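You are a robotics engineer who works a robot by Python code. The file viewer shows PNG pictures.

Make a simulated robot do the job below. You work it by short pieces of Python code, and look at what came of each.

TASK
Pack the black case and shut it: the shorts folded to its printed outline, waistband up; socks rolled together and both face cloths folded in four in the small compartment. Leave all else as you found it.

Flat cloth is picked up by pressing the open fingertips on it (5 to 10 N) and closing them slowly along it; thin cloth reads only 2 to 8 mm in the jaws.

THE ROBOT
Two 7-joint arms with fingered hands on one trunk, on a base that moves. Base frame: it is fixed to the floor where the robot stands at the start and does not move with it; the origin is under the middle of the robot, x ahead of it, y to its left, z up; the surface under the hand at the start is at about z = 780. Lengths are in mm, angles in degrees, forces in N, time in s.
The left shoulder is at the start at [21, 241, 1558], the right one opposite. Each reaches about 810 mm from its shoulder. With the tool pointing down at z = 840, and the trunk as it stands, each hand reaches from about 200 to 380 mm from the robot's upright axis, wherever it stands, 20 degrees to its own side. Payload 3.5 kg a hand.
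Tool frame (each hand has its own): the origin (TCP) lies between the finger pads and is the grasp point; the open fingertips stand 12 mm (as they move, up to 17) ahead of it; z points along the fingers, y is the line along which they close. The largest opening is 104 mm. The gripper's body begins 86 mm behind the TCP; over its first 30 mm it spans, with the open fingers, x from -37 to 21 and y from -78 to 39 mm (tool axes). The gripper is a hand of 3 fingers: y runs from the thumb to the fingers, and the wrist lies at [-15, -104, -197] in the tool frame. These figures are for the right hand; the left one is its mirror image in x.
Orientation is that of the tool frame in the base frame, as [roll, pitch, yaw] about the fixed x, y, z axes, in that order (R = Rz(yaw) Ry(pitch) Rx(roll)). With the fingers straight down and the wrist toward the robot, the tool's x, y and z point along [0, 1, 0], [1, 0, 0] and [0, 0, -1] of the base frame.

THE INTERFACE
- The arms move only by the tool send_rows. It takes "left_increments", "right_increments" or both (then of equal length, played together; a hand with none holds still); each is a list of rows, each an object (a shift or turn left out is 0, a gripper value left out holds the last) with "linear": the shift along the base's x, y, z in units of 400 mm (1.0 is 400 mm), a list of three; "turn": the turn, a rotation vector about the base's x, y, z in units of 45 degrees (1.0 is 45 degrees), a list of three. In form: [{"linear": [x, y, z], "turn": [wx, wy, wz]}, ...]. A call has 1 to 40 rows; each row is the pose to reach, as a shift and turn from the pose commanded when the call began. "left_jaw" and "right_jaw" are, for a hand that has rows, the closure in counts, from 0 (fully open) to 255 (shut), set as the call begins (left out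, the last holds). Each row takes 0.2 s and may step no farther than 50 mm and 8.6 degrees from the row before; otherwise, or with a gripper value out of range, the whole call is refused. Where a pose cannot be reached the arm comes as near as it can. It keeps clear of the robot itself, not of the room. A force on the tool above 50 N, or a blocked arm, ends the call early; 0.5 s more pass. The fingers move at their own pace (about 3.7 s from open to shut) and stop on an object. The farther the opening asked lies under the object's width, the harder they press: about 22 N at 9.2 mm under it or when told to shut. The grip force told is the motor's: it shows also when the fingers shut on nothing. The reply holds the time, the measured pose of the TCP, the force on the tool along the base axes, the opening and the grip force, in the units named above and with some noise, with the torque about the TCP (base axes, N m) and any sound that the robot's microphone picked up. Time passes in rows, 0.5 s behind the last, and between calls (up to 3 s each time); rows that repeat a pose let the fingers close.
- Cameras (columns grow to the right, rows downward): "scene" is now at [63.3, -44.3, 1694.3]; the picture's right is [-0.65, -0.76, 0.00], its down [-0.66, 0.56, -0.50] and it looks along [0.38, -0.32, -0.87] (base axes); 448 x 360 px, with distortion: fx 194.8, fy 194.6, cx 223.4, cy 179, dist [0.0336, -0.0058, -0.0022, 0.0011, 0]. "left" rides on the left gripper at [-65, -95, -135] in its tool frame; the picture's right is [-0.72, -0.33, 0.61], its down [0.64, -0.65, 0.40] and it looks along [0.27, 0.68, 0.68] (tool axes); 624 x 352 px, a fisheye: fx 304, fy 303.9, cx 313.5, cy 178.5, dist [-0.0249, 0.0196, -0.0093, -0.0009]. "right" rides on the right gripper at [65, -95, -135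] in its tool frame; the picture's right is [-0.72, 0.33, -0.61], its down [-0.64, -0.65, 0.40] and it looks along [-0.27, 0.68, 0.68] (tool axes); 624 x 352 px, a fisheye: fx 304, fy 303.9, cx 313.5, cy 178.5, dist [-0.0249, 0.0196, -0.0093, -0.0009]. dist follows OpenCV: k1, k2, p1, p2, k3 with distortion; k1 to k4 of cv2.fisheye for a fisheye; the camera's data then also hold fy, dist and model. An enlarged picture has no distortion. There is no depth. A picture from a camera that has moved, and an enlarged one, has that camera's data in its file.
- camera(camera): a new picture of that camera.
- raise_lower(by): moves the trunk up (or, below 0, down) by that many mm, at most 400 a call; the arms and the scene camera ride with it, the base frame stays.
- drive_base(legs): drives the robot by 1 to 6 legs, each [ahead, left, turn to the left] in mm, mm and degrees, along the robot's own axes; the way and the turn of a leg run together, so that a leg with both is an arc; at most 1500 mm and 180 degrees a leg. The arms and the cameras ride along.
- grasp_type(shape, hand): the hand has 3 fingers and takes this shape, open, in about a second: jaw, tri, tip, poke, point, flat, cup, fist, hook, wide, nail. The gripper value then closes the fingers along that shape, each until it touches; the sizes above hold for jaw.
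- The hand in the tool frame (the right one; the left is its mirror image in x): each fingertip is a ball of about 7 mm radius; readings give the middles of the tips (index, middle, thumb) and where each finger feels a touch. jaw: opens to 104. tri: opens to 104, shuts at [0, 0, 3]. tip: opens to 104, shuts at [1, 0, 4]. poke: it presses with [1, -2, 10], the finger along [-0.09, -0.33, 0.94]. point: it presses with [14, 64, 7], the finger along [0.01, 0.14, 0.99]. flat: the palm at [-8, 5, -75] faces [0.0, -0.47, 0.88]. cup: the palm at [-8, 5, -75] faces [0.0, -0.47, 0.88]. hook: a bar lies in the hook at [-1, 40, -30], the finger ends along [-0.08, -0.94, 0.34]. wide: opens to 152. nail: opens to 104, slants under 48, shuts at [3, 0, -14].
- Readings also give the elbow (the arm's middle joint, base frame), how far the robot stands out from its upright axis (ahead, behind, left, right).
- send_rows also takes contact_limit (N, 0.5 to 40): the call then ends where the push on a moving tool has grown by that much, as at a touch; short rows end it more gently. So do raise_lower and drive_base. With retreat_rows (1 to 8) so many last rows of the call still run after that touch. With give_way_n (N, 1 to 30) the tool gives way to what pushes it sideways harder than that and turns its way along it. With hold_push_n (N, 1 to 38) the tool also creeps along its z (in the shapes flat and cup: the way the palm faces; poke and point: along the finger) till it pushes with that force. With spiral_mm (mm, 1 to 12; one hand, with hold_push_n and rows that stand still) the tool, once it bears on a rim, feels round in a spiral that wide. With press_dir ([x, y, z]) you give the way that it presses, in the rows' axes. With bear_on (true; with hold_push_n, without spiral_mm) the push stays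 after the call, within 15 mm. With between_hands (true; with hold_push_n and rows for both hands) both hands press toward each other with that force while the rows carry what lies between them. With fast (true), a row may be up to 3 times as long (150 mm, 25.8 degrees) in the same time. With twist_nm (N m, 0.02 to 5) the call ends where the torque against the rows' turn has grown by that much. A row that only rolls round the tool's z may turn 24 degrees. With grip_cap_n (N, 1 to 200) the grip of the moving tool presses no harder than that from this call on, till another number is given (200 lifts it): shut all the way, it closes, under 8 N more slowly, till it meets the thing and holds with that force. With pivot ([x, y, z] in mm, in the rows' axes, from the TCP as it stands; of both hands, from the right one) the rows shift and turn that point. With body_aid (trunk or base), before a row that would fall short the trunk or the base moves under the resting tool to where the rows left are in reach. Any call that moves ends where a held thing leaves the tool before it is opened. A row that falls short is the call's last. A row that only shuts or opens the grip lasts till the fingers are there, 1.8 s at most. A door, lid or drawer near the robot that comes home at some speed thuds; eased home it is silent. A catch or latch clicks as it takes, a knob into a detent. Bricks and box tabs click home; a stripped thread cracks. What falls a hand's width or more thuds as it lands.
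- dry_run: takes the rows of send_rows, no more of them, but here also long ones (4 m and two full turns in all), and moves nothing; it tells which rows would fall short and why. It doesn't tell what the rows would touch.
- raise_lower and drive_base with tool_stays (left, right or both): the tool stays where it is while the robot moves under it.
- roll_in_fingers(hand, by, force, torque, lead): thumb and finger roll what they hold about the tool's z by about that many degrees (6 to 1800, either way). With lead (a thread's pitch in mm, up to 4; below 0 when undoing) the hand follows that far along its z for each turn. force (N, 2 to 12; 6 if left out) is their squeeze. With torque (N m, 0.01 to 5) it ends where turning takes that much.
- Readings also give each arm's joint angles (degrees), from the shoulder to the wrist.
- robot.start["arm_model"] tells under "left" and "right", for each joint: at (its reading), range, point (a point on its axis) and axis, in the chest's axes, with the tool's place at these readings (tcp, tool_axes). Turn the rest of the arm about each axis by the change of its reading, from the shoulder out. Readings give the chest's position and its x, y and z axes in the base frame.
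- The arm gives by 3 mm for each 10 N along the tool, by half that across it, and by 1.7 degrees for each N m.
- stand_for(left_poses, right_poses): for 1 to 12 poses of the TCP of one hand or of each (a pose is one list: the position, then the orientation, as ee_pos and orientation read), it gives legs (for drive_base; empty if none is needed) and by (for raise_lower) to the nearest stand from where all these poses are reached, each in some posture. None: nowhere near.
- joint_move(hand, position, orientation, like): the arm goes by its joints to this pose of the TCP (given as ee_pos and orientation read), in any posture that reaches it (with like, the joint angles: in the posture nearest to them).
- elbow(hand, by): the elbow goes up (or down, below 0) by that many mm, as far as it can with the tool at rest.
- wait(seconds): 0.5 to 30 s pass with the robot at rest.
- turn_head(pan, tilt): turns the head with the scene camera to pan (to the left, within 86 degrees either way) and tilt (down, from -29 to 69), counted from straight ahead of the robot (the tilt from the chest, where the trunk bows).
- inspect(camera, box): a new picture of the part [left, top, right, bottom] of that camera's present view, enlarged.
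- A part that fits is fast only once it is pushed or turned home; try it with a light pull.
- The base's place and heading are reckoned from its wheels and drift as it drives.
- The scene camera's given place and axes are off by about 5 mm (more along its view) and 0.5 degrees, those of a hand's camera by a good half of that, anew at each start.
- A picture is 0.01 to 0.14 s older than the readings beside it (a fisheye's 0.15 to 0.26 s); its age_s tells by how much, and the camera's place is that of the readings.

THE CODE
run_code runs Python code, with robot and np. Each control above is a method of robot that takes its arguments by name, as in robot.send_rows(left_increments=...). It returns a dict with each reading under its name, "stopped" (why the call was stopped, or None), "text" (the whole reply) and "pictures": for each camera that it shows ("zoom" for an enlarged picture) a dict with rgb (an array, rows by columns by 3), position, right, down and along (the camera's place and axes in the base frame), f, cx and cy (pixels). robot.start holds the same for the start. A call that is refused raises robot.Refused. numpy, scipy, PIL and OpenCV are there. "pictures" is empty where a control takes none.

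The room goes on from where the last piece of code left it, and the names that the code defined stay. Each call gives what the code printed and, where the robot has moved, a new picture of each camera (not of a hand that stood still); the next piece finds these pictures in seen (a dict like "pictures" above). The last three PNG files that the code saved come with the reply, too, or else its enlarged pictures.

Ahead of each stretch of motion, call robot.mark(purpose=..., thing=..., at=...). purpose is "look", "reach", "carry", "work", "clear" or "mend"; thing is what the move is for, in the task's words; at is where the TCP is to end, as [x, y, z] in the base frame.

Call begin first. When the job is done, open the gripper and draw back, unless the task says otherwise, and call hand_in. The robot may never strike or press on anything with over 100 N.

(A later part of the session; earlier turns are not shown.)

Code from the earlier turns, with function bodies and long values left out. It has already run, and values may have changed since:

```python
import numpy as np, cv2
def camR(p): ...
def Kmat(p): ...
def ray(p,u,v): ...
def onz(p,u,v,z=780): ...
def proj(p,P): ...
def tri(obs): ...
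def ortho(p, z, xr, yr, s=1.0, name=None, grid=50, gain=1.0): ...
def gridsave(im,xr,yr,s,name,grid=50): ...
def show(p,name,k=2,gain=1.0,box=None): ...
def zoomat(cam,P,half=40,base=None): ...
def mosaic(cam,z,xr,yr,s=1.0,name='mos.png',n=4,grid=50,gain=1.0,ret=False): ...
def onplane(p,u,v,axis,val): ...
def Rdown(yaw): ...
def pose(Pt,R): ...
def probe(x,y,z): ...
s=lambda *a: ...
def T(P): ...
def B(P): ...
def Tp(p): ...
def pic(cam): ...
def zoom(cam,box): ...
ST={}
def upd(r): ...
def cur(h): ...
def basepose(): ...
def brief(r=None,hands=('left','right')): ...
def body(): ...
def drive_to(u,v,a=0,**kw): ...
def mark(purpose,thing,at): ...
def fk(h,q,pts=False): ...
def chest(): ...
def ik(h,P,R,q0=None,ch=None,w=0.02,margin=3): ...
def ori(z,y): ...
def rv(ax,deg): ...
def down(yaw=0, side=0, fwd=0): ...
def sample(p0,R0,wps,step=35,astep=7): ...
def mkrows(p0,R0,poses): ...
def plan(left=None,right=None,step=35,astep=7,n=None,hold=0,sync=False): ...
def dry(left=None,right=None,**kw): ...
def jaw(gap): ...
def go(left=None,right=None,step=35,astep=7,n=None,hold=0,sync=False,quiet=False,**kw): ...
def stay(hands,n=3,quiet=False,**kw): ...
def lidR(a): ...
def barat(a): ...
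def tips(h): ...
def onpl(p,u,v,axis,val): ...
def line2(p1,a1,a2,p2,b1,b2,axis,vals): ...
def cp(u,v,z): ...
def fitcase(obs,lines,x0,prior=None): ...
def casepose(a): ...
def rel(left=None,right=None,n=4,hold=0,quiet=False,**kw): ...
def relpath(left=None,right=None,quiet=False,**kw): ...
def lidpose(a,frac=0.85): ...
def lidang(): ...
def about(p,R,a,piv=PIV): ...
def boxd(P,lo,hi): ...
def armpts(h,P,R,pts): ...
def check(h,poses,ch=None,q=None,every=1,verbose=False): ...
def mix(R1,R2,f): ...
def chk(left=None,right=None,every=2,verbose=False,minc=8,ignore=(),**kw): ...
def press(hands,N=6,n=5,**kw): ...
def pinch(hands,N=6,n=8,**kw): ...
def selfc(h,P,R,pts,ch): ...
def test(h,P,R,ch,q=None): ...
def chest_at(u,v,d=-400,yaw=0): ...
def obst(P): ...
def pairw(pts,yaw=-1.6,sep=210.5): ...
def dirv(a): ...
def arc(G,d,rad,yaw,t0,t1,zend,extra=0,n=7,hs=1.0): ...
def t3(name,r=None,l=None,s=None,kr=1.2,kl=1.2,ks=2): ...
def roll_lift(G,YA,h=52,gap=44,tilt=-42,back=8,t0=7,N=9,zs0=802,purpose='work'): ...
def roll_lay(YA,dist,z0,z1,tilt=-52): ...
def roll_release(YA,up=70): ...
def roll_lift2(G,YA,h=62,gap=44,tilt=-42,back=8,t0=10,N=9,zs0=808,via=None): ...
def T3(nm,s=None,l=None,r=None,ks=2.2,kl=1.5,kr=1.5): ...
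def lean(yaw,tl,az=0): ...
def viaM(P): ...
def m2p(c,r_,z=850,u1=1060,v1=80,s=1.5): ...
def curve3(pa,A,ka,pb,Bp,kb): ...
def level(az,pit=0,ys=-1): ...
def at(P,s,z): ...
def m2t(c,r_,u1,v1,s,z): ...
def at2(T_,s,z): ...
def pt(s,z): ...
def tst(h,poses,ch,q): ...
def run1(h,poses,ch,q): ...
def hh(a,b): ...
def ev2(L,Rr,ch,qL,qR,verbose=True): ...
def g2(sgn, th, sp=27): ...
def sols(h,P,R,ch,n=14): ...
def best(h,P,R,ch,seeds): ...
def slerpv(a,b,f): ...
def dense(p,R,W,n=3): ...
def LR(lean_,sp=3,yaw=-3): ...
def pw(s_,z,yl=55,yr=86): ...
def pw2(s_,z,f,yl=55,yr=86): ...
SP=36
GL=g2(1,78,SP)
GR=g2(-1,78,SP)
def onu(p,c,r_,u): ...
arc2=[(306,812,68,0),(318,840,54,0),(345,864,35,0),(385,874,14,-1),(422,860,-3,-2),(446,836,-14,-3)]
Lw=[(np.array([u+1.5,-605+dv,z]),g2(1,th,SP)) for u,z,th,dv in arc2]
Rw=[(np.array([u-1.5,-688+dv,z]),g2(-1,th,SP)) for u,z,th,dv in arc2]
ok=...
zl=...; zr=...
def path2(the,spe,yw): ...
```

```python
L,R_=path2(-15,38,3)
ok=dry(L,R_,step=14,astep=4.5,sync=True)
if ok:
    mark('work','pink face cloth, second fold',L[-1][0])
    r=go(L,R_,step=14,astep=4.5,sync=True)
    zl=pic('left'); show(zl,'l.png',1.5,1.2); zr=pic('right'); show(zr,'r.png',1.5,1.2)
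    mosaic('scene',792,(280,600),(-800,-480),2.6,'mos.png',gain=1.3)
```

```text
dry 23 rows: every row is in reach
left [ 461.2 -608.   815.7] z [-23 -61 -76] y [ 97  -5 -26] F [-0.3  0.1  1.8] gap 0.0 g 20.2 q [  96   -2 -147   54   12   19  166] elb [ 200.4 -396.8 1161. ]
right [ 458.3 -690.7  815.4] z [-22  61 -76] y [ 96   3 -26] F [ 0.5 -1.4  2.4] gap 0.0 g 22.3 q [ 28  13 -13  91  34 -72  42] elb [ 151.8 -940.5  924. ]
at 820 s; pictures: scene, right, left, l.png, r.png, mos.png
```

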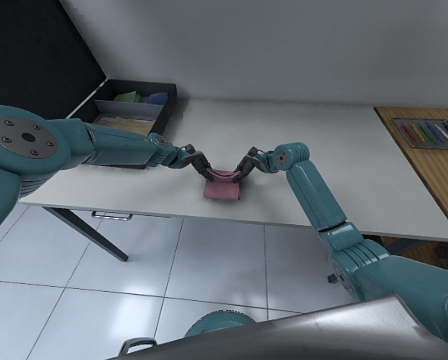

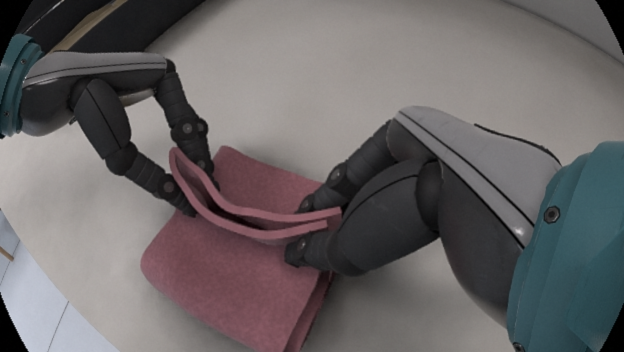

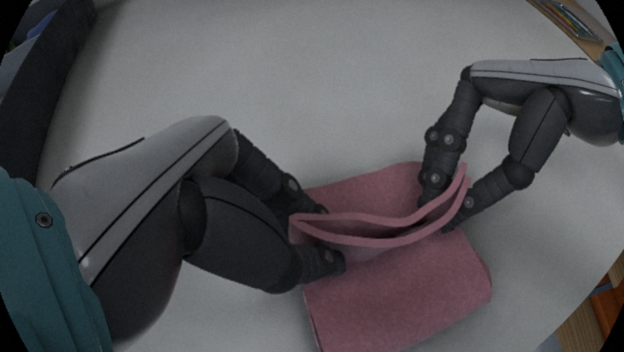

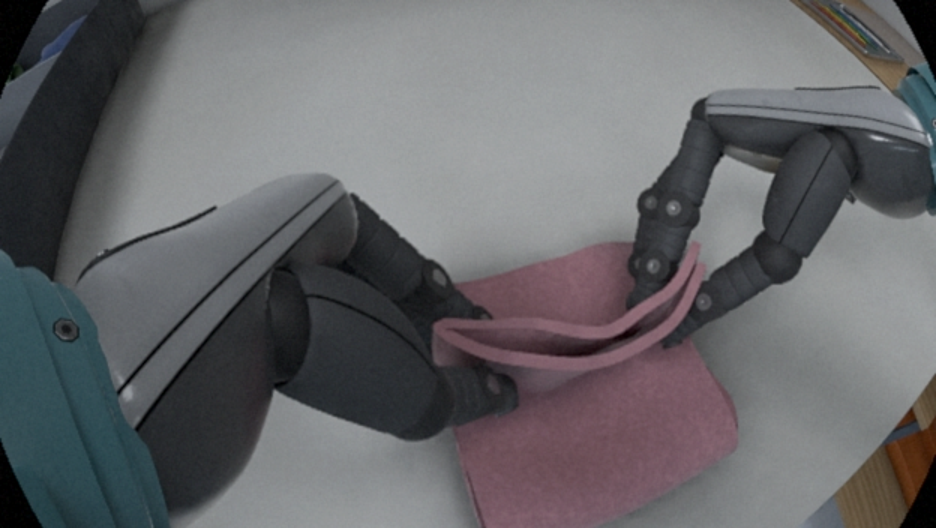

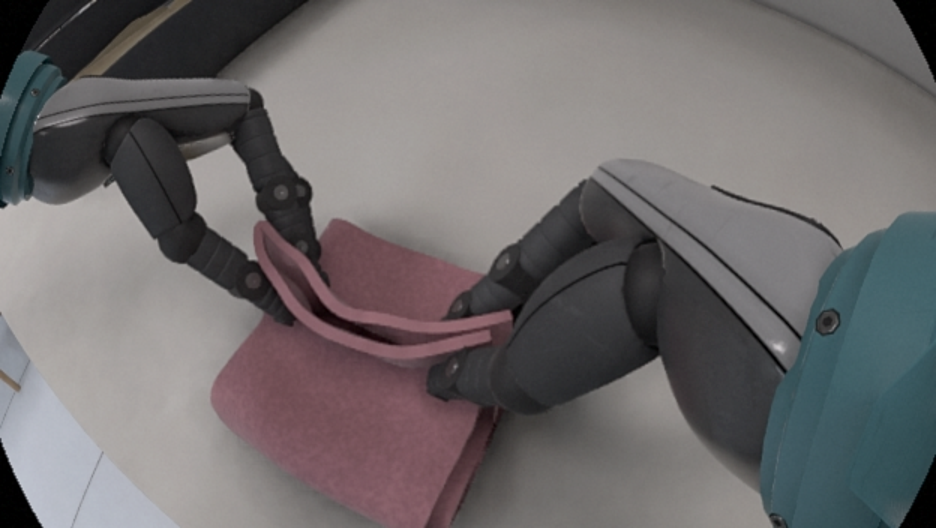

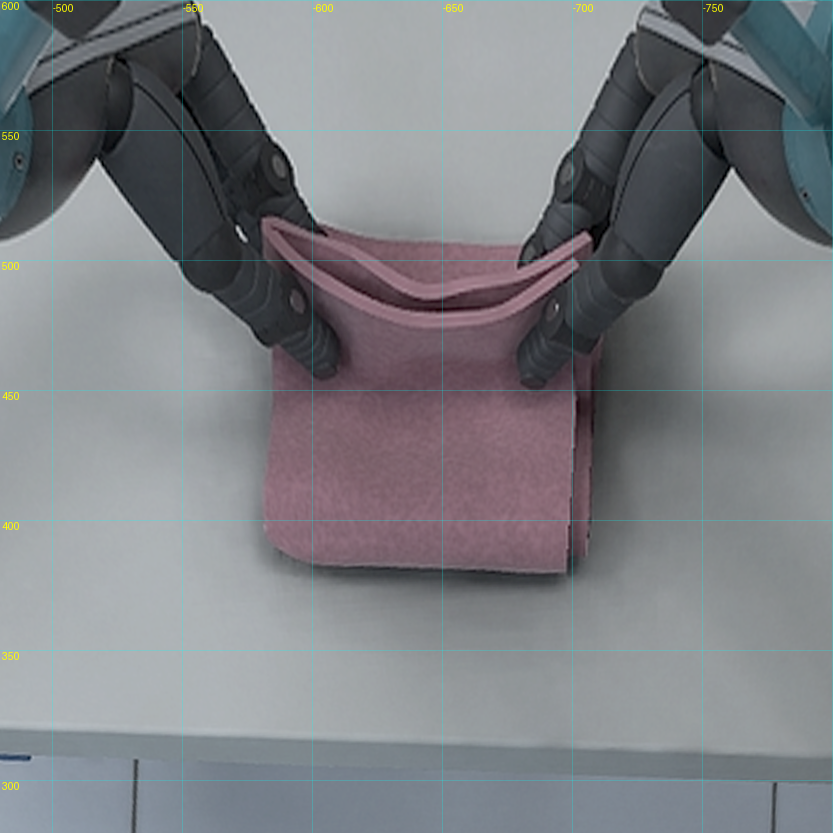

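```python
pl,Rl=cur('left'); pr,Rr=cur('right')
Lw=[(pl+[5,0,3],Rl)]; Rw=[(pr+[5,-1,3],Rr)]
r=go(Lw,Rw,step=4,sync=True,quiet=True)
pl,Rl=cur('left'); pr,Rr=cur('right')
mark('clear','pink face cloth',pl+[0,55,45])
r=rel([0,0,0],[0,0,0],n=1,hold=3,left_jaw=jaw(22),right_jaw=jaw(22),quiet=True)
r=go([(pl+[3,22,10],Rl),(pl+[2,58,42],g2(1,-5,38))],[(pr+[3,-22,10],Rr),(pr+[2,-58,42],g2(-1,-5,38))],step=10,sync=True)
zl=pic('left'); show(zl,'l.png',1.5,1.2); zr=pic('right'); show(zr,'r.png',1.5,1.2)
mosaic('scene',797,(320,570),(-770,-520),2.6,'mos.png',gain=1.3)
```

```text
left [ 468.  -550.3  861.3] z [ -7 -62 -78] y [100   0  -9] F [-0.6  0.2  1.1] gap 24.8 g 0.0 q [ 101   14 -137   70    4    7  159] elb [ 180.2 -320.4 1190. ]
right [ 465.3 -750.1  860.5] z [ -7  62 -78] y [100   0  -9] F [ 1.  -1.3  0.7] gap 23.6 g 0.0 q [ 22  20  -6 104  36 -69  40] elb [ 128.9 -984.6  923. ]
at 824 s; pictures: scene, right, left, l.png, r.png, mos.png
```

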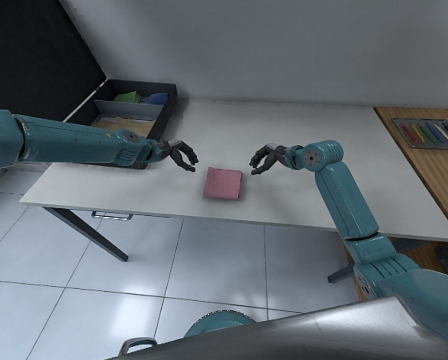

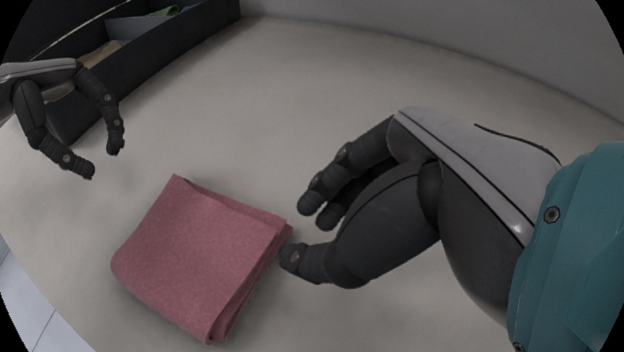

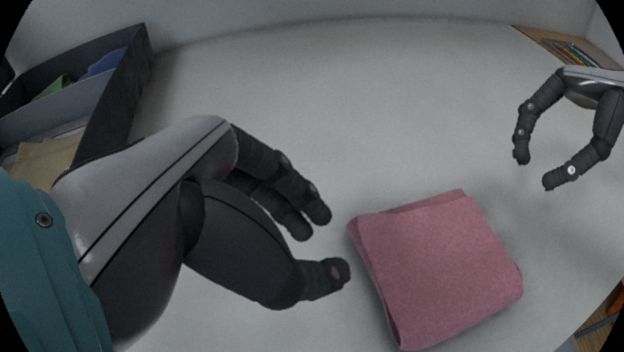

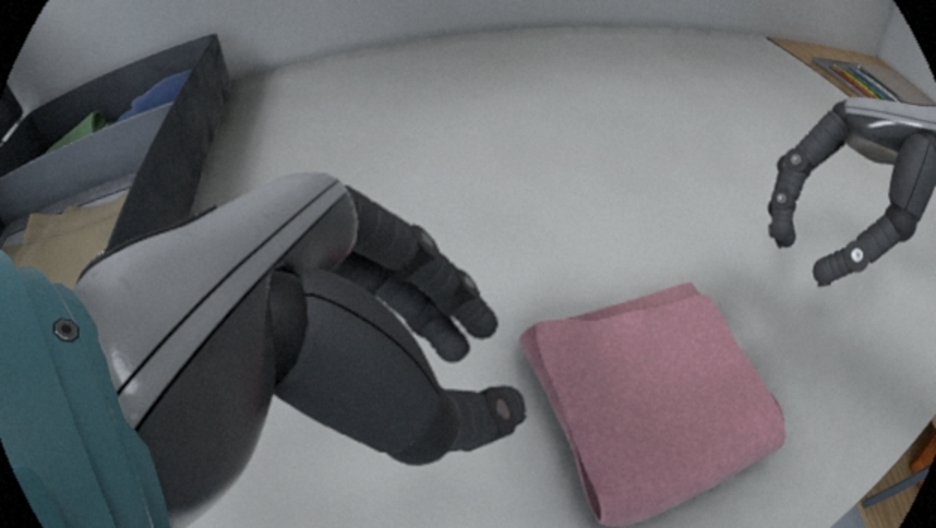

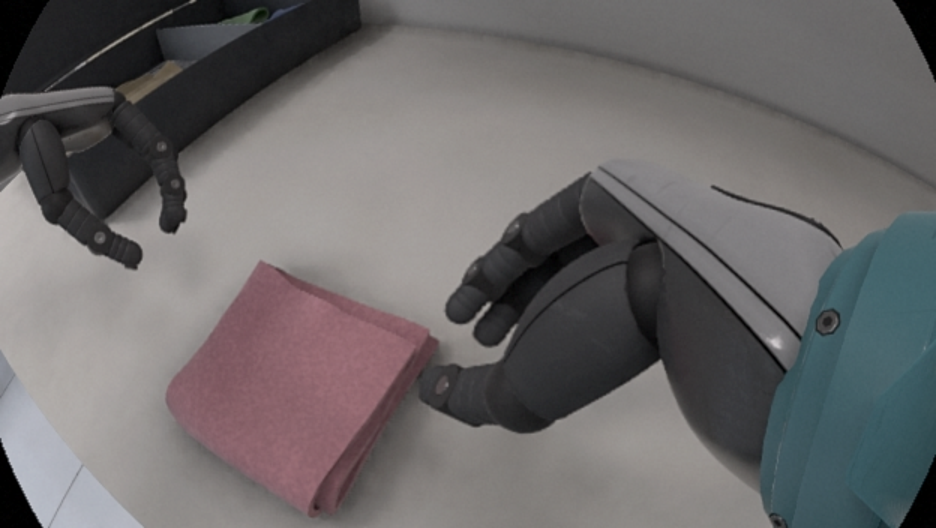

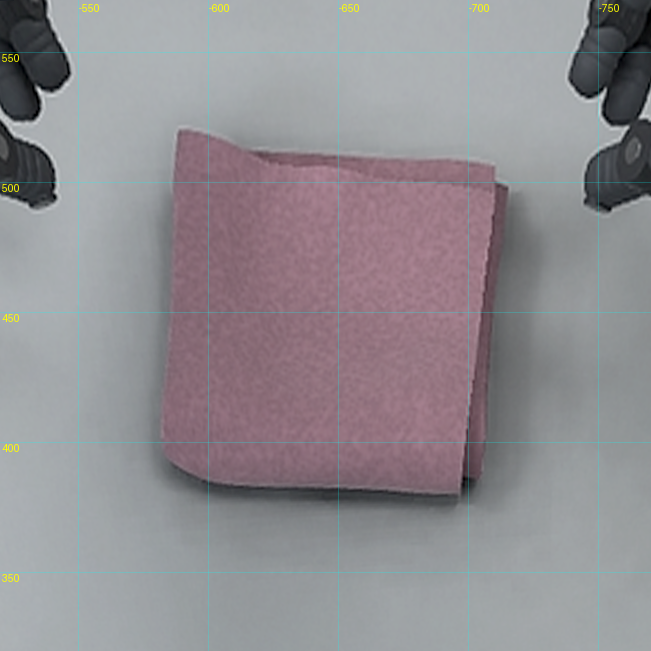

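```python
pl,Rl=cur('left'); pr,Rr=cur('right')
GL=g2(1,80,6); RS=down(5)
Lw=[(np.array([440,-515,895.]),mix(Rl,GL,.2)),(np.array([360,-470,892.]),mix(Rl,GL,.5)),(np.array([270,-465,850.]),mix(Rl,GL,.8)),(np.array([238,-505,797.]),GL)]
Rw=[(np.array([462,-735,872.]),mix(Rr,RS,.3)),(np.array([452,-700,872.]),mix(Rr,RS,.65)),(np.array([445,-672,852.]),mix(Rr,RS,.95)),(np.array([444,-667,824.]),RS)]
qL=np.array(ST['left_joint angles']); qR=np.array(ST['right_joint angles'])
S0=np.array([444,-667,805.]); E0=np.array([364,-525,805.])
drag=[(S0+(E0-S0)*f,down(5+91*f)) for f in (0,.33,.66,1)]
a,b=ev2(dense(pl,Rl,Lw,2)+[Lw[-1]]*4+[(np.array([308,-528,794]),GL)],dense(pr,Rr,Rw,2)+drag+[drag[-1]],chest(),qL,qR)
ok=chk(Lw,Rw,step=25,astep=6,sync=True,minc=5)
print(dry(None,Rw+drag,step=40,astep=8))
```

```text
0 L e0/0 [ 103   23 -133   85   -2   -8  155] (184, 'fore') R e0/0 [ 24  19 -10 106  31 -73  42] (122, 'fore') (200, 'cam', 'cam')
1 L e0/0 [ 103   30 -131   96   -8  -20  153] (192, 'fore') R e0/0 [ 27  19 -14 107  25 -78  43] (119, 'fore') (191, 'cam', 'cam')
2 L e0/0 [  97   39 -130  110  -24  -40  150] (170, 'fore') R e0/0 [ 30  17 -20 107  18 -83  44] (109, 'fore') (189, 'cam', 'cam')
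3 L e0/0 [  90   45 -132  118  -42  -58  148] (129, 'fore') R e0/0 [ 33  15 -25 106  12 -87  44] (101, 'fore') (187, 'knuckle', 'cam')
4 L e0/0 [  78   44 -134  117  -59  -78  144] (82, 'fore') R e0/0 [ 35  13 -31 104   6 -89  45] (93, 'fore') (172, 'knuckle', 'cam')
5 L e0/0 [  65   40 -136  109  -74  -95  140] (48, 'fore') R e0/0 [ 37  10 -36 100   1 -91  45] (85, 'fore') (173, 'knuckle', 'cam')
6 L e0/0 [  56   31 -134   96  -79 -105  138] (36, 'fore') R e0/0 [ 37  10 -37  98   0 -89  45] (82, 'fore') (173, 'knuckle', 'cam')
7 L e0/0 [  46   23 -132   80  -83 -112  137] (43, 'fore') R e0/0 [ 36   9 -38  96  -2 -87  46] (79, 'fore') (181, 'knuckle', 'cam')
8 L e0/0 [  46   23 -132   80  -83 -112  137] (43, 'fore') R e0/0 [ 35   9 -39  94  -2 -84  46] (76, 'fore') (171, 'knuckle', 'cam')
9 L e0/0 [  46   23 -132   80  -83 -112  137] (43, 'fore') R e0/0 [ 38  13 -43  94  16 -73  24] (92, 'fore') (150, 'knuckle', 'cam')
10 L e0/0 [  46   23 -132   80  -83 -112  137] (43, 'fore') R e0/0 [ 44  12 -47  87  37 -67  -5] (100, 'fore') (151, 'knuckle', 'cam')
11 L e0/0 [  46   23 -132   80  -83 -112  137] (43, 'fore') R e0/0 [ 51   3 -49  70  56 -70 -41] (90, 'fore') (129, 'knuckle', 'knuckle')
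12 L e0/0 [  49   16 -128   70  -77 -104  142] (63, 'fore') R e0/0 [ 51   3 -49  70  56 -70 -41] (90, 'fore') (64, 'knuckle', 'knuckle')
left ikerr 0 {} q [  46   23 -132   80  -83 -112  137]
right ikerr 0 {} q [ 36   9 -38  96  -2 -87  46]
dry 15 rows: every row is in reach
dry 18 rows: every row is in reach
True
at 824 s; pictures: scene
```

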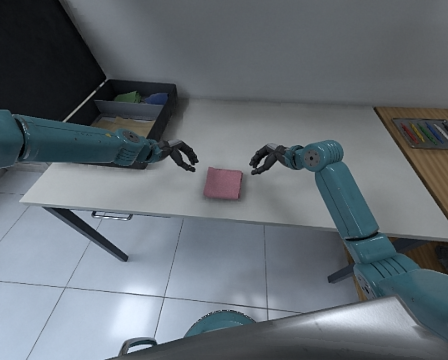

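```python
mark('reach','folded pink face cloth',Rw[-1][0])
r=go(Lw,Rw,step=25,astep=6,sync=True,left_jaw=jaw(66),right_jaw=jaw(38))
mark('work','slide folded pink face cloth to the edge',E0)
r=rel(None,[0,0,-18],n=3,hold=3,hold_push_n=3.5)
pr,Rr=cur('right'); S0=pr.copy(); E0=np.array([364,-525,pr[2]])
W=[(S0+(E0-S0)*f,down(5+91*f)) for f in (0.33,0.66,1)]
if 798<pr[2]<812 and dry(None,W,step=9,astep=4.5):
    r=go(None,W,step=9,astep=4.5,hold_push_n=3.5)
zr=pic('right'); show(zr,'r.png',1.5,1.2)
zl=zoomat('left',[295,-525,785],80); show(zl,'zl.png',1.2,1.6)
mosaic('scene',795,(220,470),(-650,-400),2.6,'mos.png',gain=1.3)
```

```text
left [ 236.9 -505.3  796.8] z [ 98 -10 -17] y [17  0 99] F [-2.7  1.7  3.4] gap 63.5 g 0.1 q [  36   29 -113   80  -97 -100  137] elb [  -9.8 -295.3  942. ]
right [ 443.6 -667.   823.6] z [   0    0 -100] y [100   8   0] F [0.1 0.  0. ] gap 37.5 g 0.0 q [ 38  12 -41  96   1 -87  49] elb [ 188.7 -912.8  945. ]
right [ 444.3 -667.   805.1] z [   0    0 -100] y [100   8   0] F [-1.4 -0.9  5. ] gap 34.7 g 0.0 q [ 37  12 -42  94   0 -84  50] elb [ 182.6 -913.2  941. ]
dry 21 rows: every row is in reach
right [ 364.2 -525.1  804.7] z [   0    0 -100] y [-11  99   0] F [ 1.2 -2.3  3.4] gap 39.1 g 0.0 q [ 55   6 -56  70  62 -65 -39] elb [ 240.1 -863.4  997. ]
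at 835 s; pictures: scene, right, left, r.png, zl.png, mos.png
```

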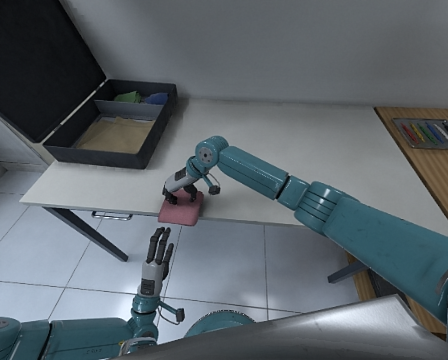

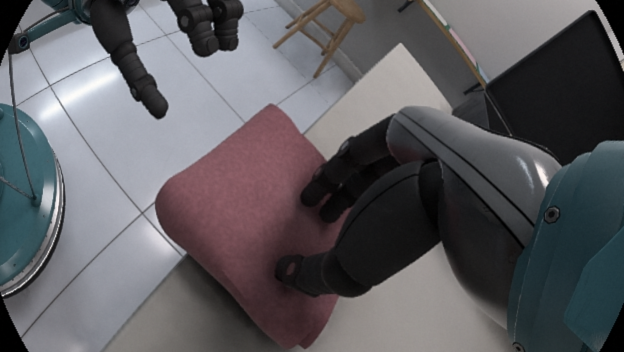

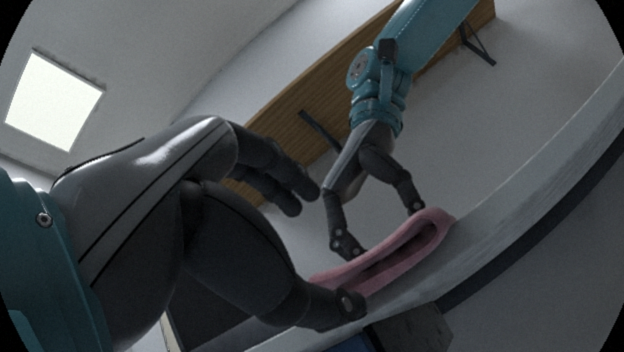

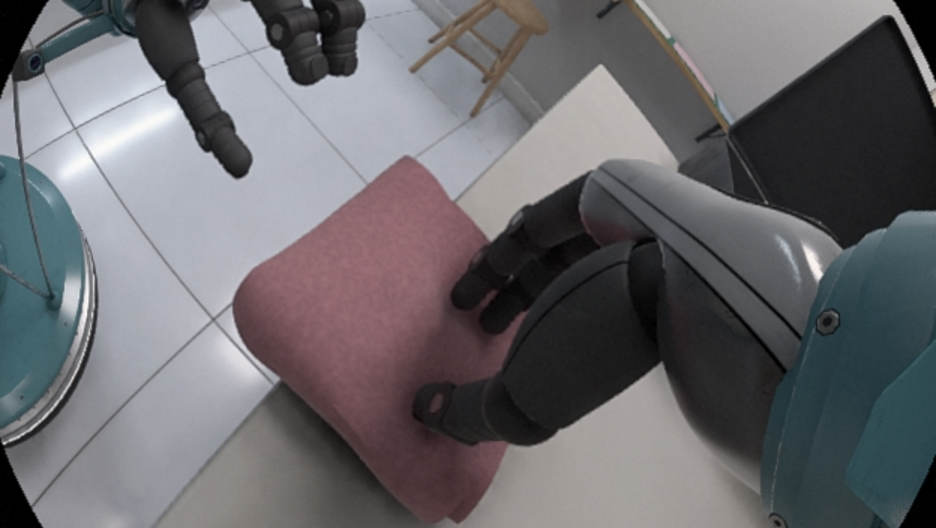

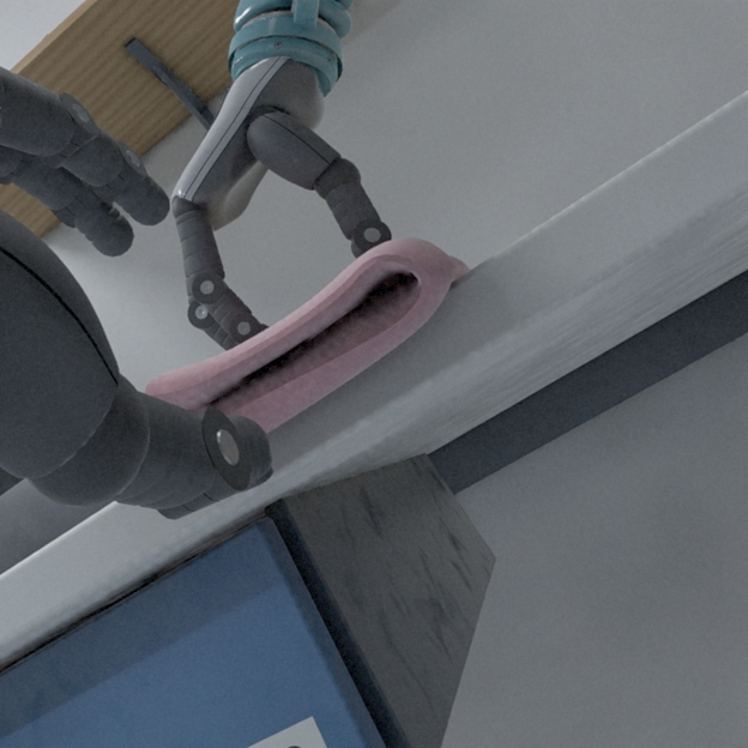

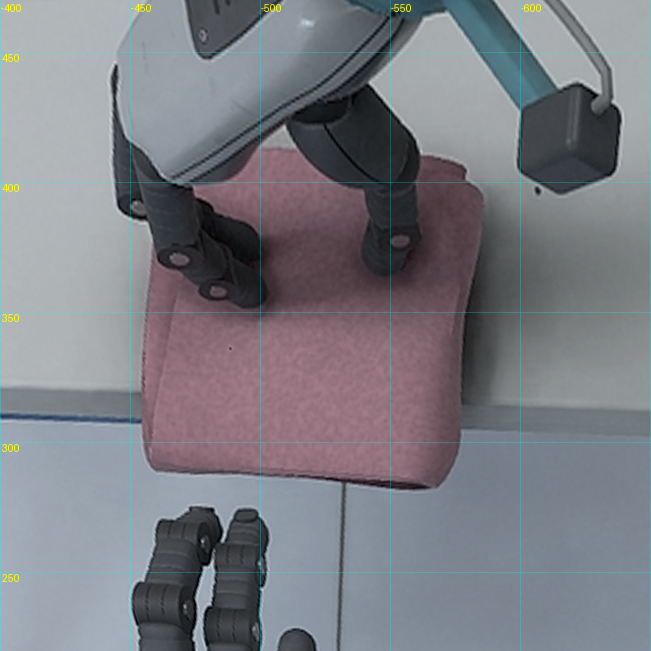

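```python
print(onu(zl,330/1.2,392/1.2,290),onu(zl,290/1.2,318/1.2,290),onu(zl,330/1.2,392/1.2,296))
lo=onu(zl,330/1.2,392/1.2,290)[2]
z0=min(785,lo-6-7+41); print(z0)
P1=np.array([311,-521,z0]); P2=np.array([306,-521,792.])
if dry([(np.array([262,-519,z0+2]),GL),(P1,GL),(P2,GL)],None,step=12):
    mark('reach','folded pink face cloth',P1)
    r=go([(np.array([262,-519,z0+2]),GL),(P1,GL)],None,step=12,left_jaw=jaw(68))
    zl=pic('left'); show(zl,'l0.png',1.5,1.4)
    print(tips('left'))
    mark('work','folded pink face cloth',P2)
    r=rel(P2-P1,None,n=9,hold=5,left_jaw=255)
    print(tips('left'))
    zl=pic('left'); show(zl,'l.png',1.5,1.6)
    zr=pic('right'); show(zr,'r.png',1.5,1.2)
```

```text
[ 290.  -520.6  762.3] [ 290.  -522.3  788.8] [ 296.  -519.5  763.3]
785
dry 8 rows: every row is in reach
left [ 311.3 -520.9  785.5] z [ 98 -10 -17] y [17  0 99] F [-3.   1.4  3.9] gap 66.7 g 0.0 q [  39   20 -108   66  -92  -93  144] elb [  22.  -332.2  937. ]
[[ 321.7 -527.7  825.7]
 [ 323.3 -510.5  824.6]
 [ 307.  -520.9  743.9]]
left [ 307.1 -520.6  792. ] z [ 98 -10 -17] y [17 -1 98] F [0.2 1.2 4.5] gap 5.6 g 20.6 q [  39   22 -108   70  -93  -93  142] elb [  20.3 -324.4  939. ]
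[[ 312.5 -521.4  802.6]
 [ 313.8 -510.5  801.5]
 [ 306.7 -520.   780.7]]
at 842 s; pictures: scene, left, l0.png, l.png, r.png
```

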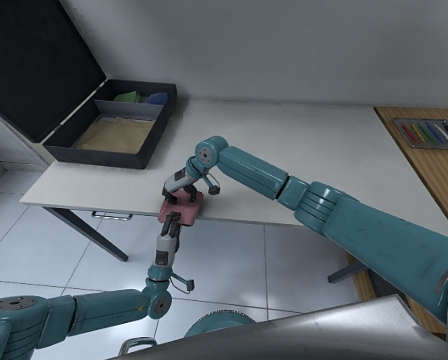

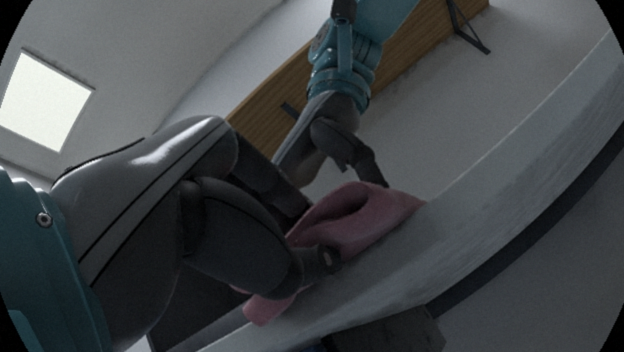

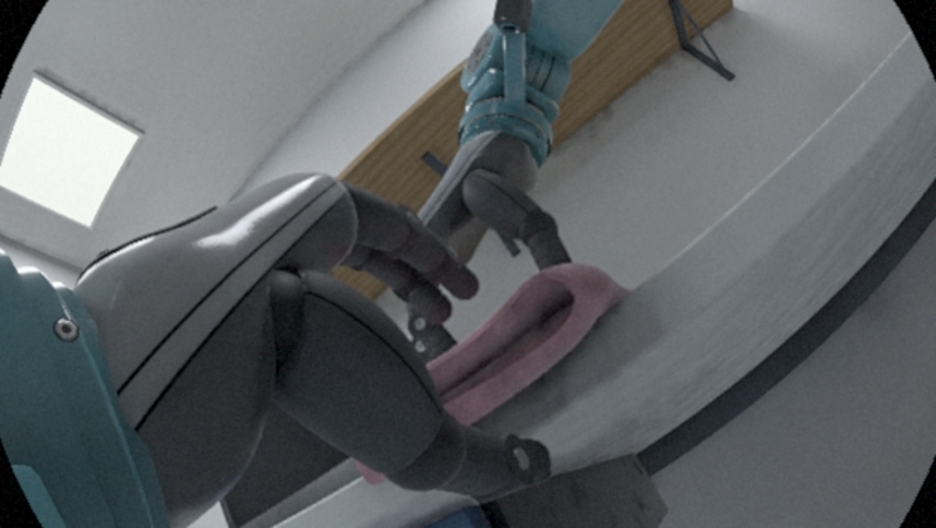

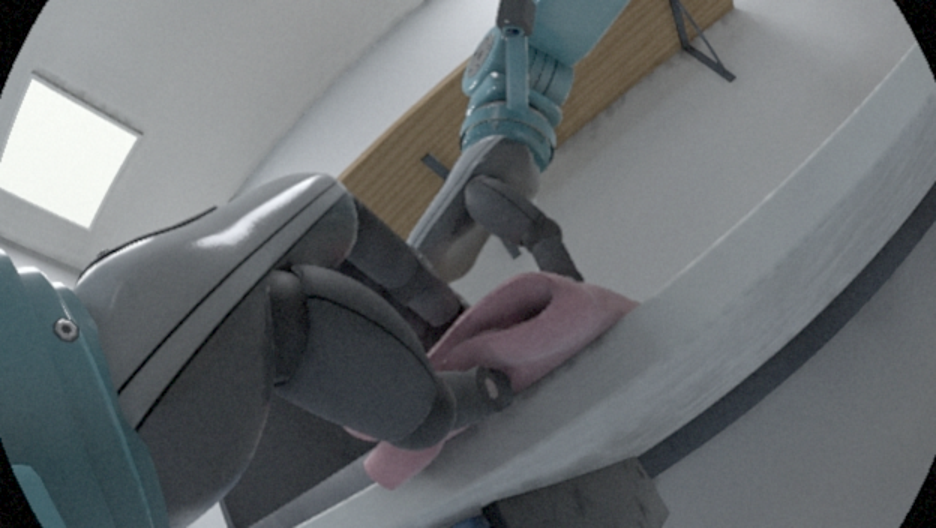

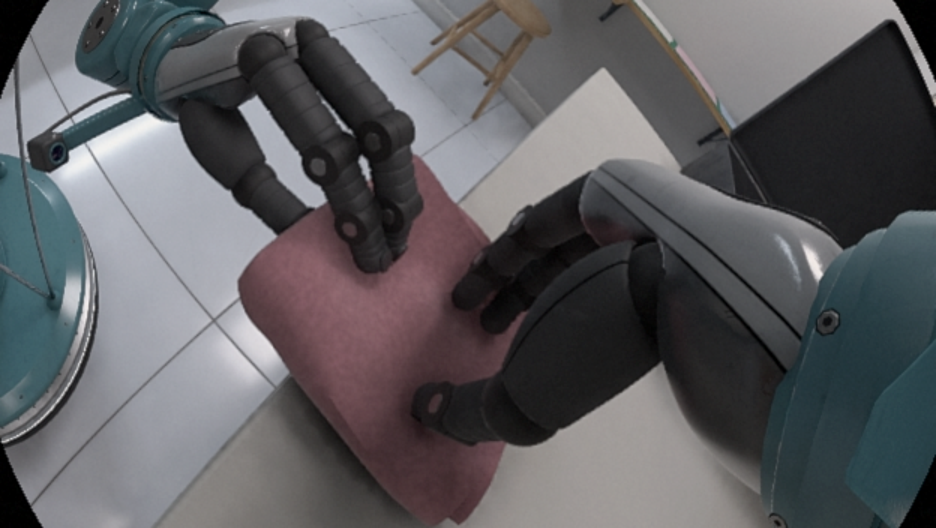

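```python
pr,Rr=cur('right'); pl,Rl=cur('left')
Lw=[(pl+[0,0,1],Rl),(np.array([306,-521,815.]),g2(1,74,6)),(np.array([328,-518,870.]),g2(1,50,6)),(np.array([360,-500,930.]),rv([0,0,1],4)*g2(1,25,6)),(np.array([365,-450,990.]),rv([0,0,1],12)*g2(1,12,6)),(np.array([352,-400,1010.]),rv([0,0,1],18)*g2(1,12,6))]
Rw=[(pr+[3,-3,28],Rr),(np.array([390,-580,870.]),down(88)),(np.array([410,-660,910.]),down(75,0,5)),(np.array([420,-730,945.]),down(60,0,10)),(np.array([420,-775,970.]),down(45,0,13)),(np.array([420,-790,980.]),down(35,0,15))]
qL=np.array(ST['left_joint angles']); qR=np.array(ST['right_joint angles'])
a,b=ev2(Lw,Rw,chest(),qL,qR)
ok=chk(Lw,Rw,step=20,astep=5,sync=True,minc=-50)
if ok:
    mark('carry','folded pink face cloth',Lw[-1][0])
    r=go(Lw,Rw,step=20,astep=5,sync=True)
    zl=pic('left'); show(zl,'l.png',1.5,1.3)
    zr=zoomat('right',cur('left')[0]+[0,0,-45],50); show(zr,'zr.png',1.2,1.3)
    zs=zoomat('scene',cur('left')[0]+[0,0,-45],38); show(zs,'zs.png',1.5,1.3)
```

```text
0 L e0/0 [  39   22 -108   70  -93  -93  142] (58, 'fore') R e0/0 [ 57   7 -55  74  63 -69 -36] (112, 'fore') (77, 'knuckle', 'knuckle')
1 L e0/0 [  42   29 -108   85  -88  -87  134] (50, 'fore') R e0/0 [ 56  16 -51  85  62 -73 -26] (139, 'fore') (108, 'knuckle', 'knuckle')
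2 L e0/0 [  57   40 -107  118  -53  -74  112] (55, 'fore') R e0/0 [ 50  30 -41 101  63 -72 -16] (170, 'fore') (128, 'knuckle', 'knuckle')
3 L e0/0 [ 78  41 -97 127   3 -73  95] (99, 'fore') R e0/0 [ 42  41 -30 114  60 -70  -3] (177, 'cam') (183, 'knuckle', 'knuckle')
4 L e0/0 [ 90  45 -88 126  35 -77  86] (127, 'fore') R e0/0 [ 34  46 -22 125  51 -71  13] (156, 'cam') (242, 'cam', 'cam')
5 L e0/0 [ 92  53 -86 128  39 -79  86] (130, 'fore') R e0/0 [ 31  46 -19 130  41 -75  24] (147, 'cam') (276, 'cam', 'cam')
left ikerr 0 {} q [ 89  53 -83 128  38 -80  85]
right ikerr 0 {} q [ 32  48 -20 130  42 -74  25]
dry 22 rows: every row is in reach
left [ 351.1 -400.  1010.1] z [ 23  -4 -97] y [93 31 21] F [0.3 0.4 1. ] gap 2.8 g 19.7 q [ 86  53 -80 129  38 -81  84] elb [  48.2 -178.8 1158. ]
right [ 420.2 -790.8  979.2] z [ 21  15 -97] y [79 55 26] F [ 0.3 -0.2  0.1] gap 37.5 g 0.0 q [ 32  49 -21 130  42 -72  26] elb [  169.4 -1101.6  1017. ]
at 848 s; pictures: scene, right, left, l.png, zr.png, zs.png
```

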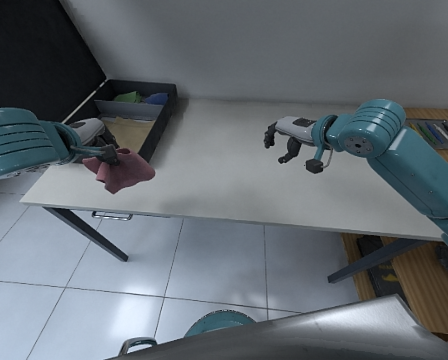

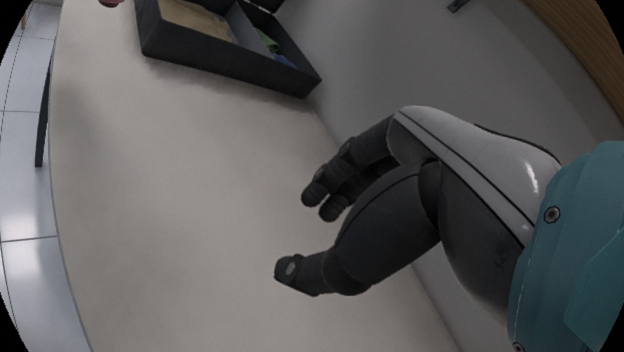

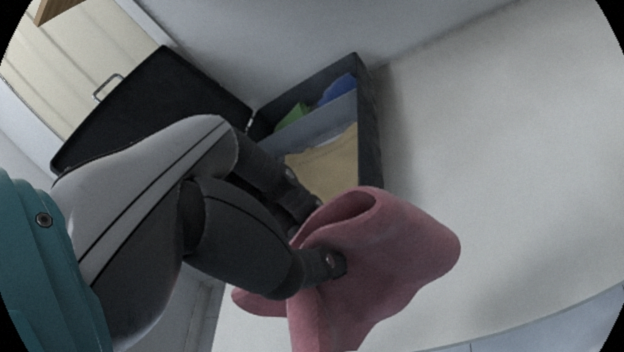

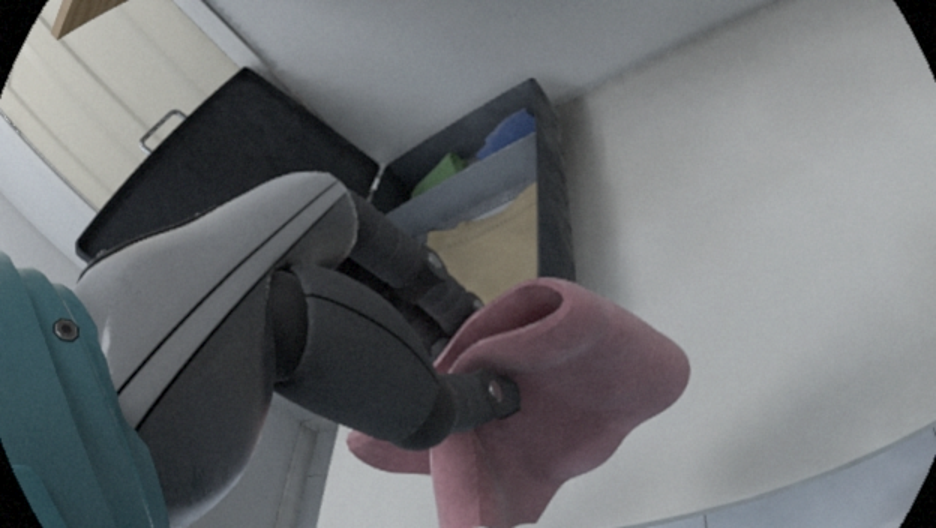

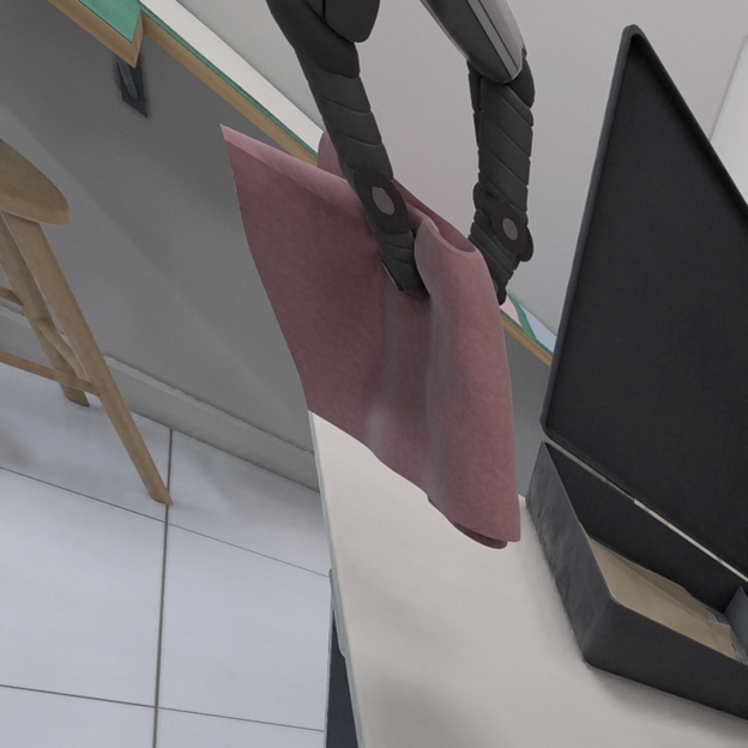

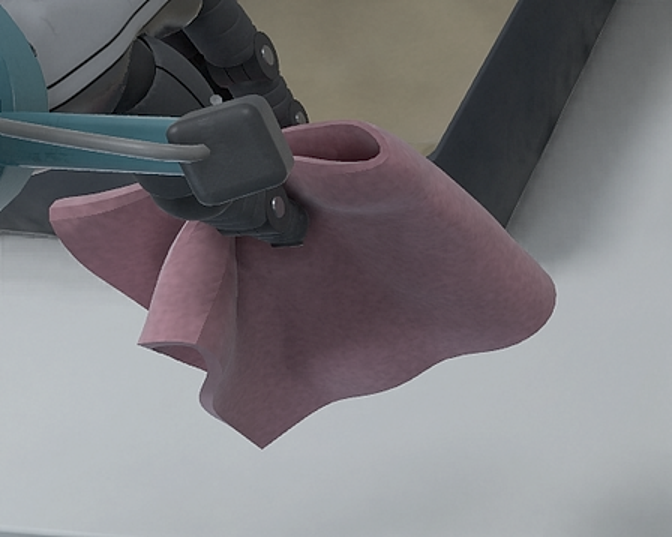

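```python
mark('carry','folded pink face cloth',[650,-385,1010])
r=drive_to(110,-480,-10); print(r['stopped'],basepose(),cur('left')[0],cur('right')[0])
r=upd(robot.raise_lower(by=-124,tool_stays='both')); print(r['stopped'],ST['trunk travel left (down, up)']); brief(r,['left','right'])
r=upd(robot.turn_head(pan=32,tilt=32))
ps=pic('scene'); show(ps,'s.png',2,1.5)
mosaic('scene',856,(470,1070),(-450,50),1.5,'mos.png',gain=1.8)
zr=zoomat('right',[750,-360,900],90); show(zr,'zr.png',1.2,1.6)
```

```text
None [ 107.1 -488.    -9.5] [ 646.  -396.7 1009.7] [ 557.4 -783.5  979.1]
None [-166.0, 588.0]
left [ 645.5 -396.3 1010.6] z [ 20 -12 -97] y [97 -8 21] F [0.2 1.2 1. ] gap 2.8 g 19.7 q [107  52 -66 134  60 -96  80] elb [ 500.6  -84.8 1086. ]
right [ 556.6 -783.5  980.5] z [ 26   6 -97] y [94 20 26] F [-0.4 -0.7  0.3] gap 37.5 g 0.1 q [ 60  50 -15 139  60 -94  34] elb [ 298.8 -992.7  945. ]
at 854 s; pictures: scene, right, left, s.png, mos.png, zr.png
```

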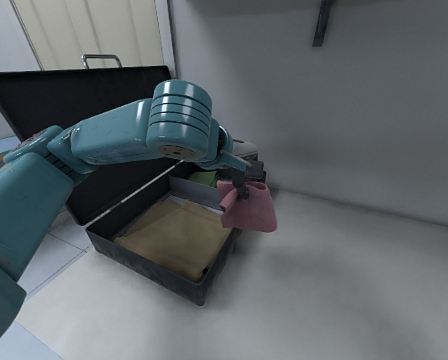

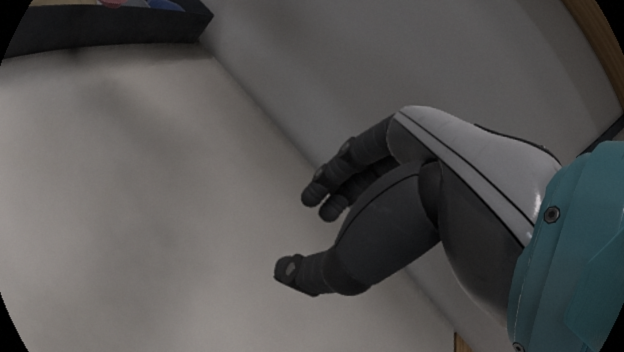

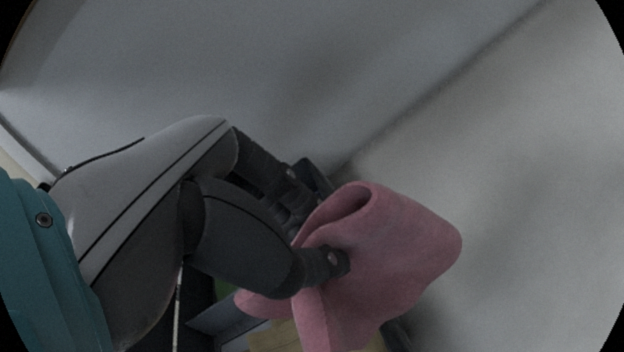

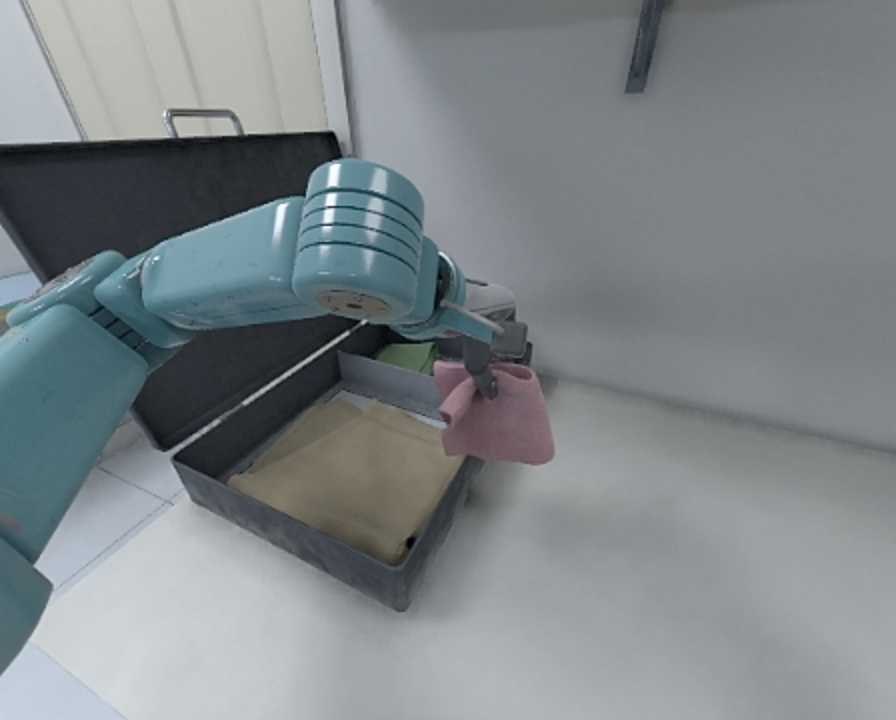

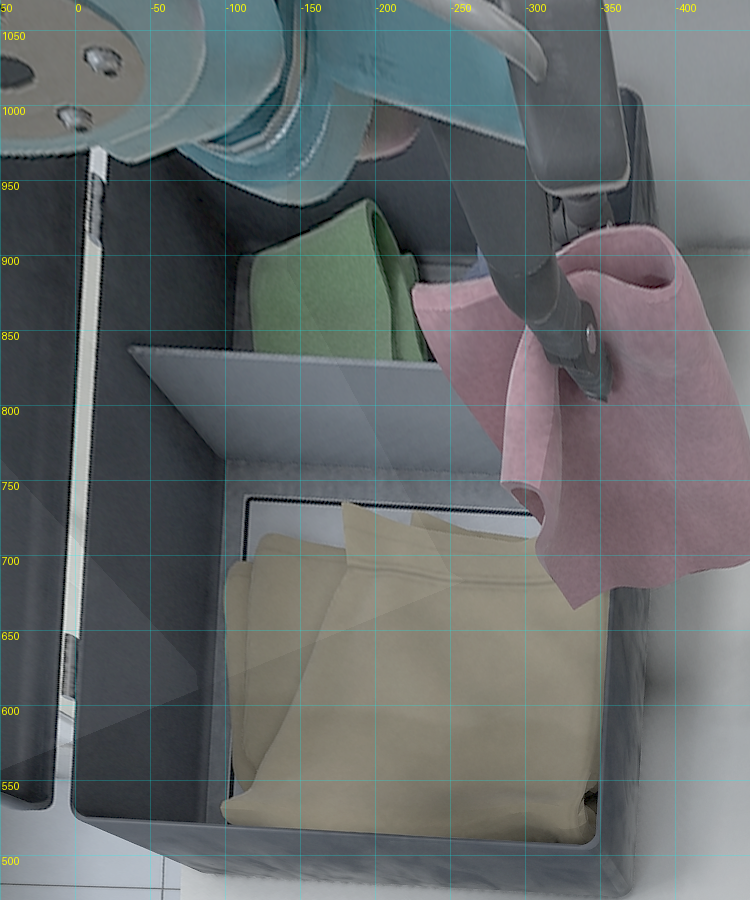

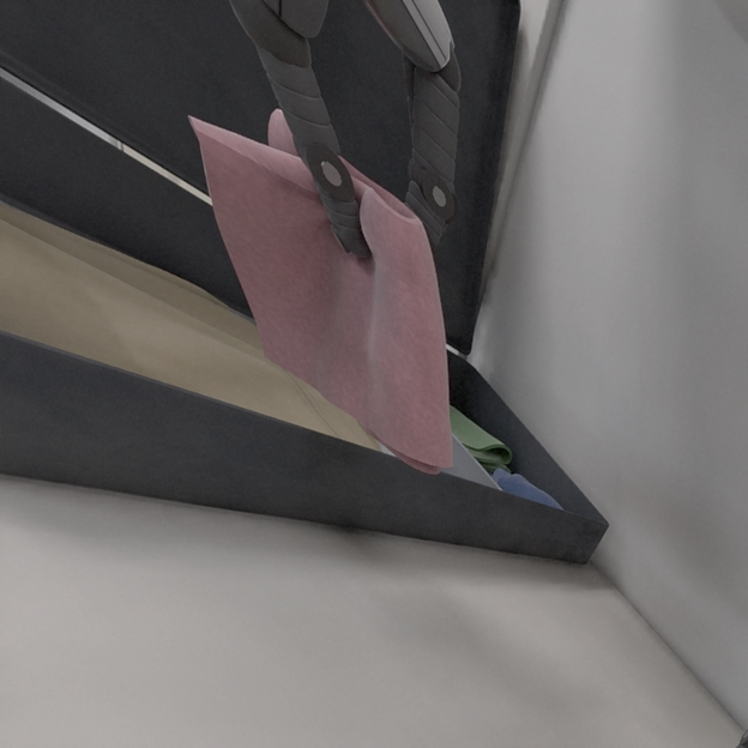

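```python
W1=[(np.array([770,-365,1005.]),LR(14,5)),(np.array([850,-260,995.]),LR(12,3)),(np.array([884,-150,975.]),LR(6,0)),(np.array([884,-136,925.]),LR(2,0))]
W2=[(np.array([888,-136,906.]),LR(2,0)),(np.array([906,-136,888.]),LR(4,0)),(np.array([926,-137,864.]),LR(9,0)),(np.array([938,-138,840.]),LR(13,0))]
ok=chk(W1+W2,None,step=25,astep=6,minc=5)
qL=np.array(ST['left_joint angles'])
for o in run1('left',W1+W2,chest(),qL): print(o[0].round(),round(o[1]),o[5][3].round(),round(np.linalg.norm(o[5][1]-o[5][5])))
```

```text
left ikerr 0 {'lid': (39, 'upper', 12), 'case': (7, 'thumb', 21), 'wall': (53, 'knuckle', 21)} q [ 89  46 -67  46  70 -40   6]
dry 22 rows: every row is in reach
[105.  51. -70. 110.  53. -81.  63.] 0 [ 505.  -90. 1075.] 382
[103.  54. -68.  87.  60. -69.  39.] 0 [ 493.  -75. 1071.] 461
[104.  53. -67.  62.  69. -67.  14.] 0 [ 498.  -81. 1074.] 528
[100.  52. -67.  56.  71. -65.  10.] 0 [ 502.  -85. 1059.] 538
[ 98.  51. -68.  55.  71. -63.   9.] 0 [ 503.  -88. 1052.] 541
[ 97.  48. -67.  50.  71. -58.   7.] 0 [ 511. -100. 1044.] 551
[ 93.  47. -67.  47.  70. -49.   6.] 0 [ 514. -106. 1029.] 555
[ 89.  46. -67.  46.  69. -41.   6.] 0 [ 513. -110. 1014.] 557
at 854 s; pictures: scene
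```

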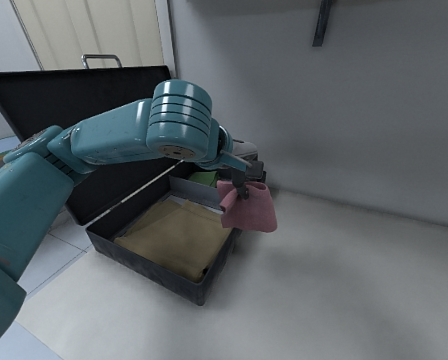

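```python
mark('carry','folded pink face cloth',W2[-1][0])
r=go(W1,None,step=20,astep=6,grip_cap_n=10)
zs=zoomat('scene',[900,-140,860],35); show(zs,'zs.png',1.5,1.8)
zl=pic('left'); show(zl,'l.png',1.5,1.8)
zr=zoomat('right',[890,-150,860],40); show(zr,'zr.png',1.2,1.8)
```

```text
left [ 884.  -136.6  924.5] z [   4    0 -100] y [100  -5   4] F [0.  0.7 1. ] gap 1.6 g 9.5 q [ 99  52 -66  57  70 -65  10] elb [ 502.   -86.6 1058. ]
at 860 s; pictures: scene, left, zs.png, l.png, zr.png
```

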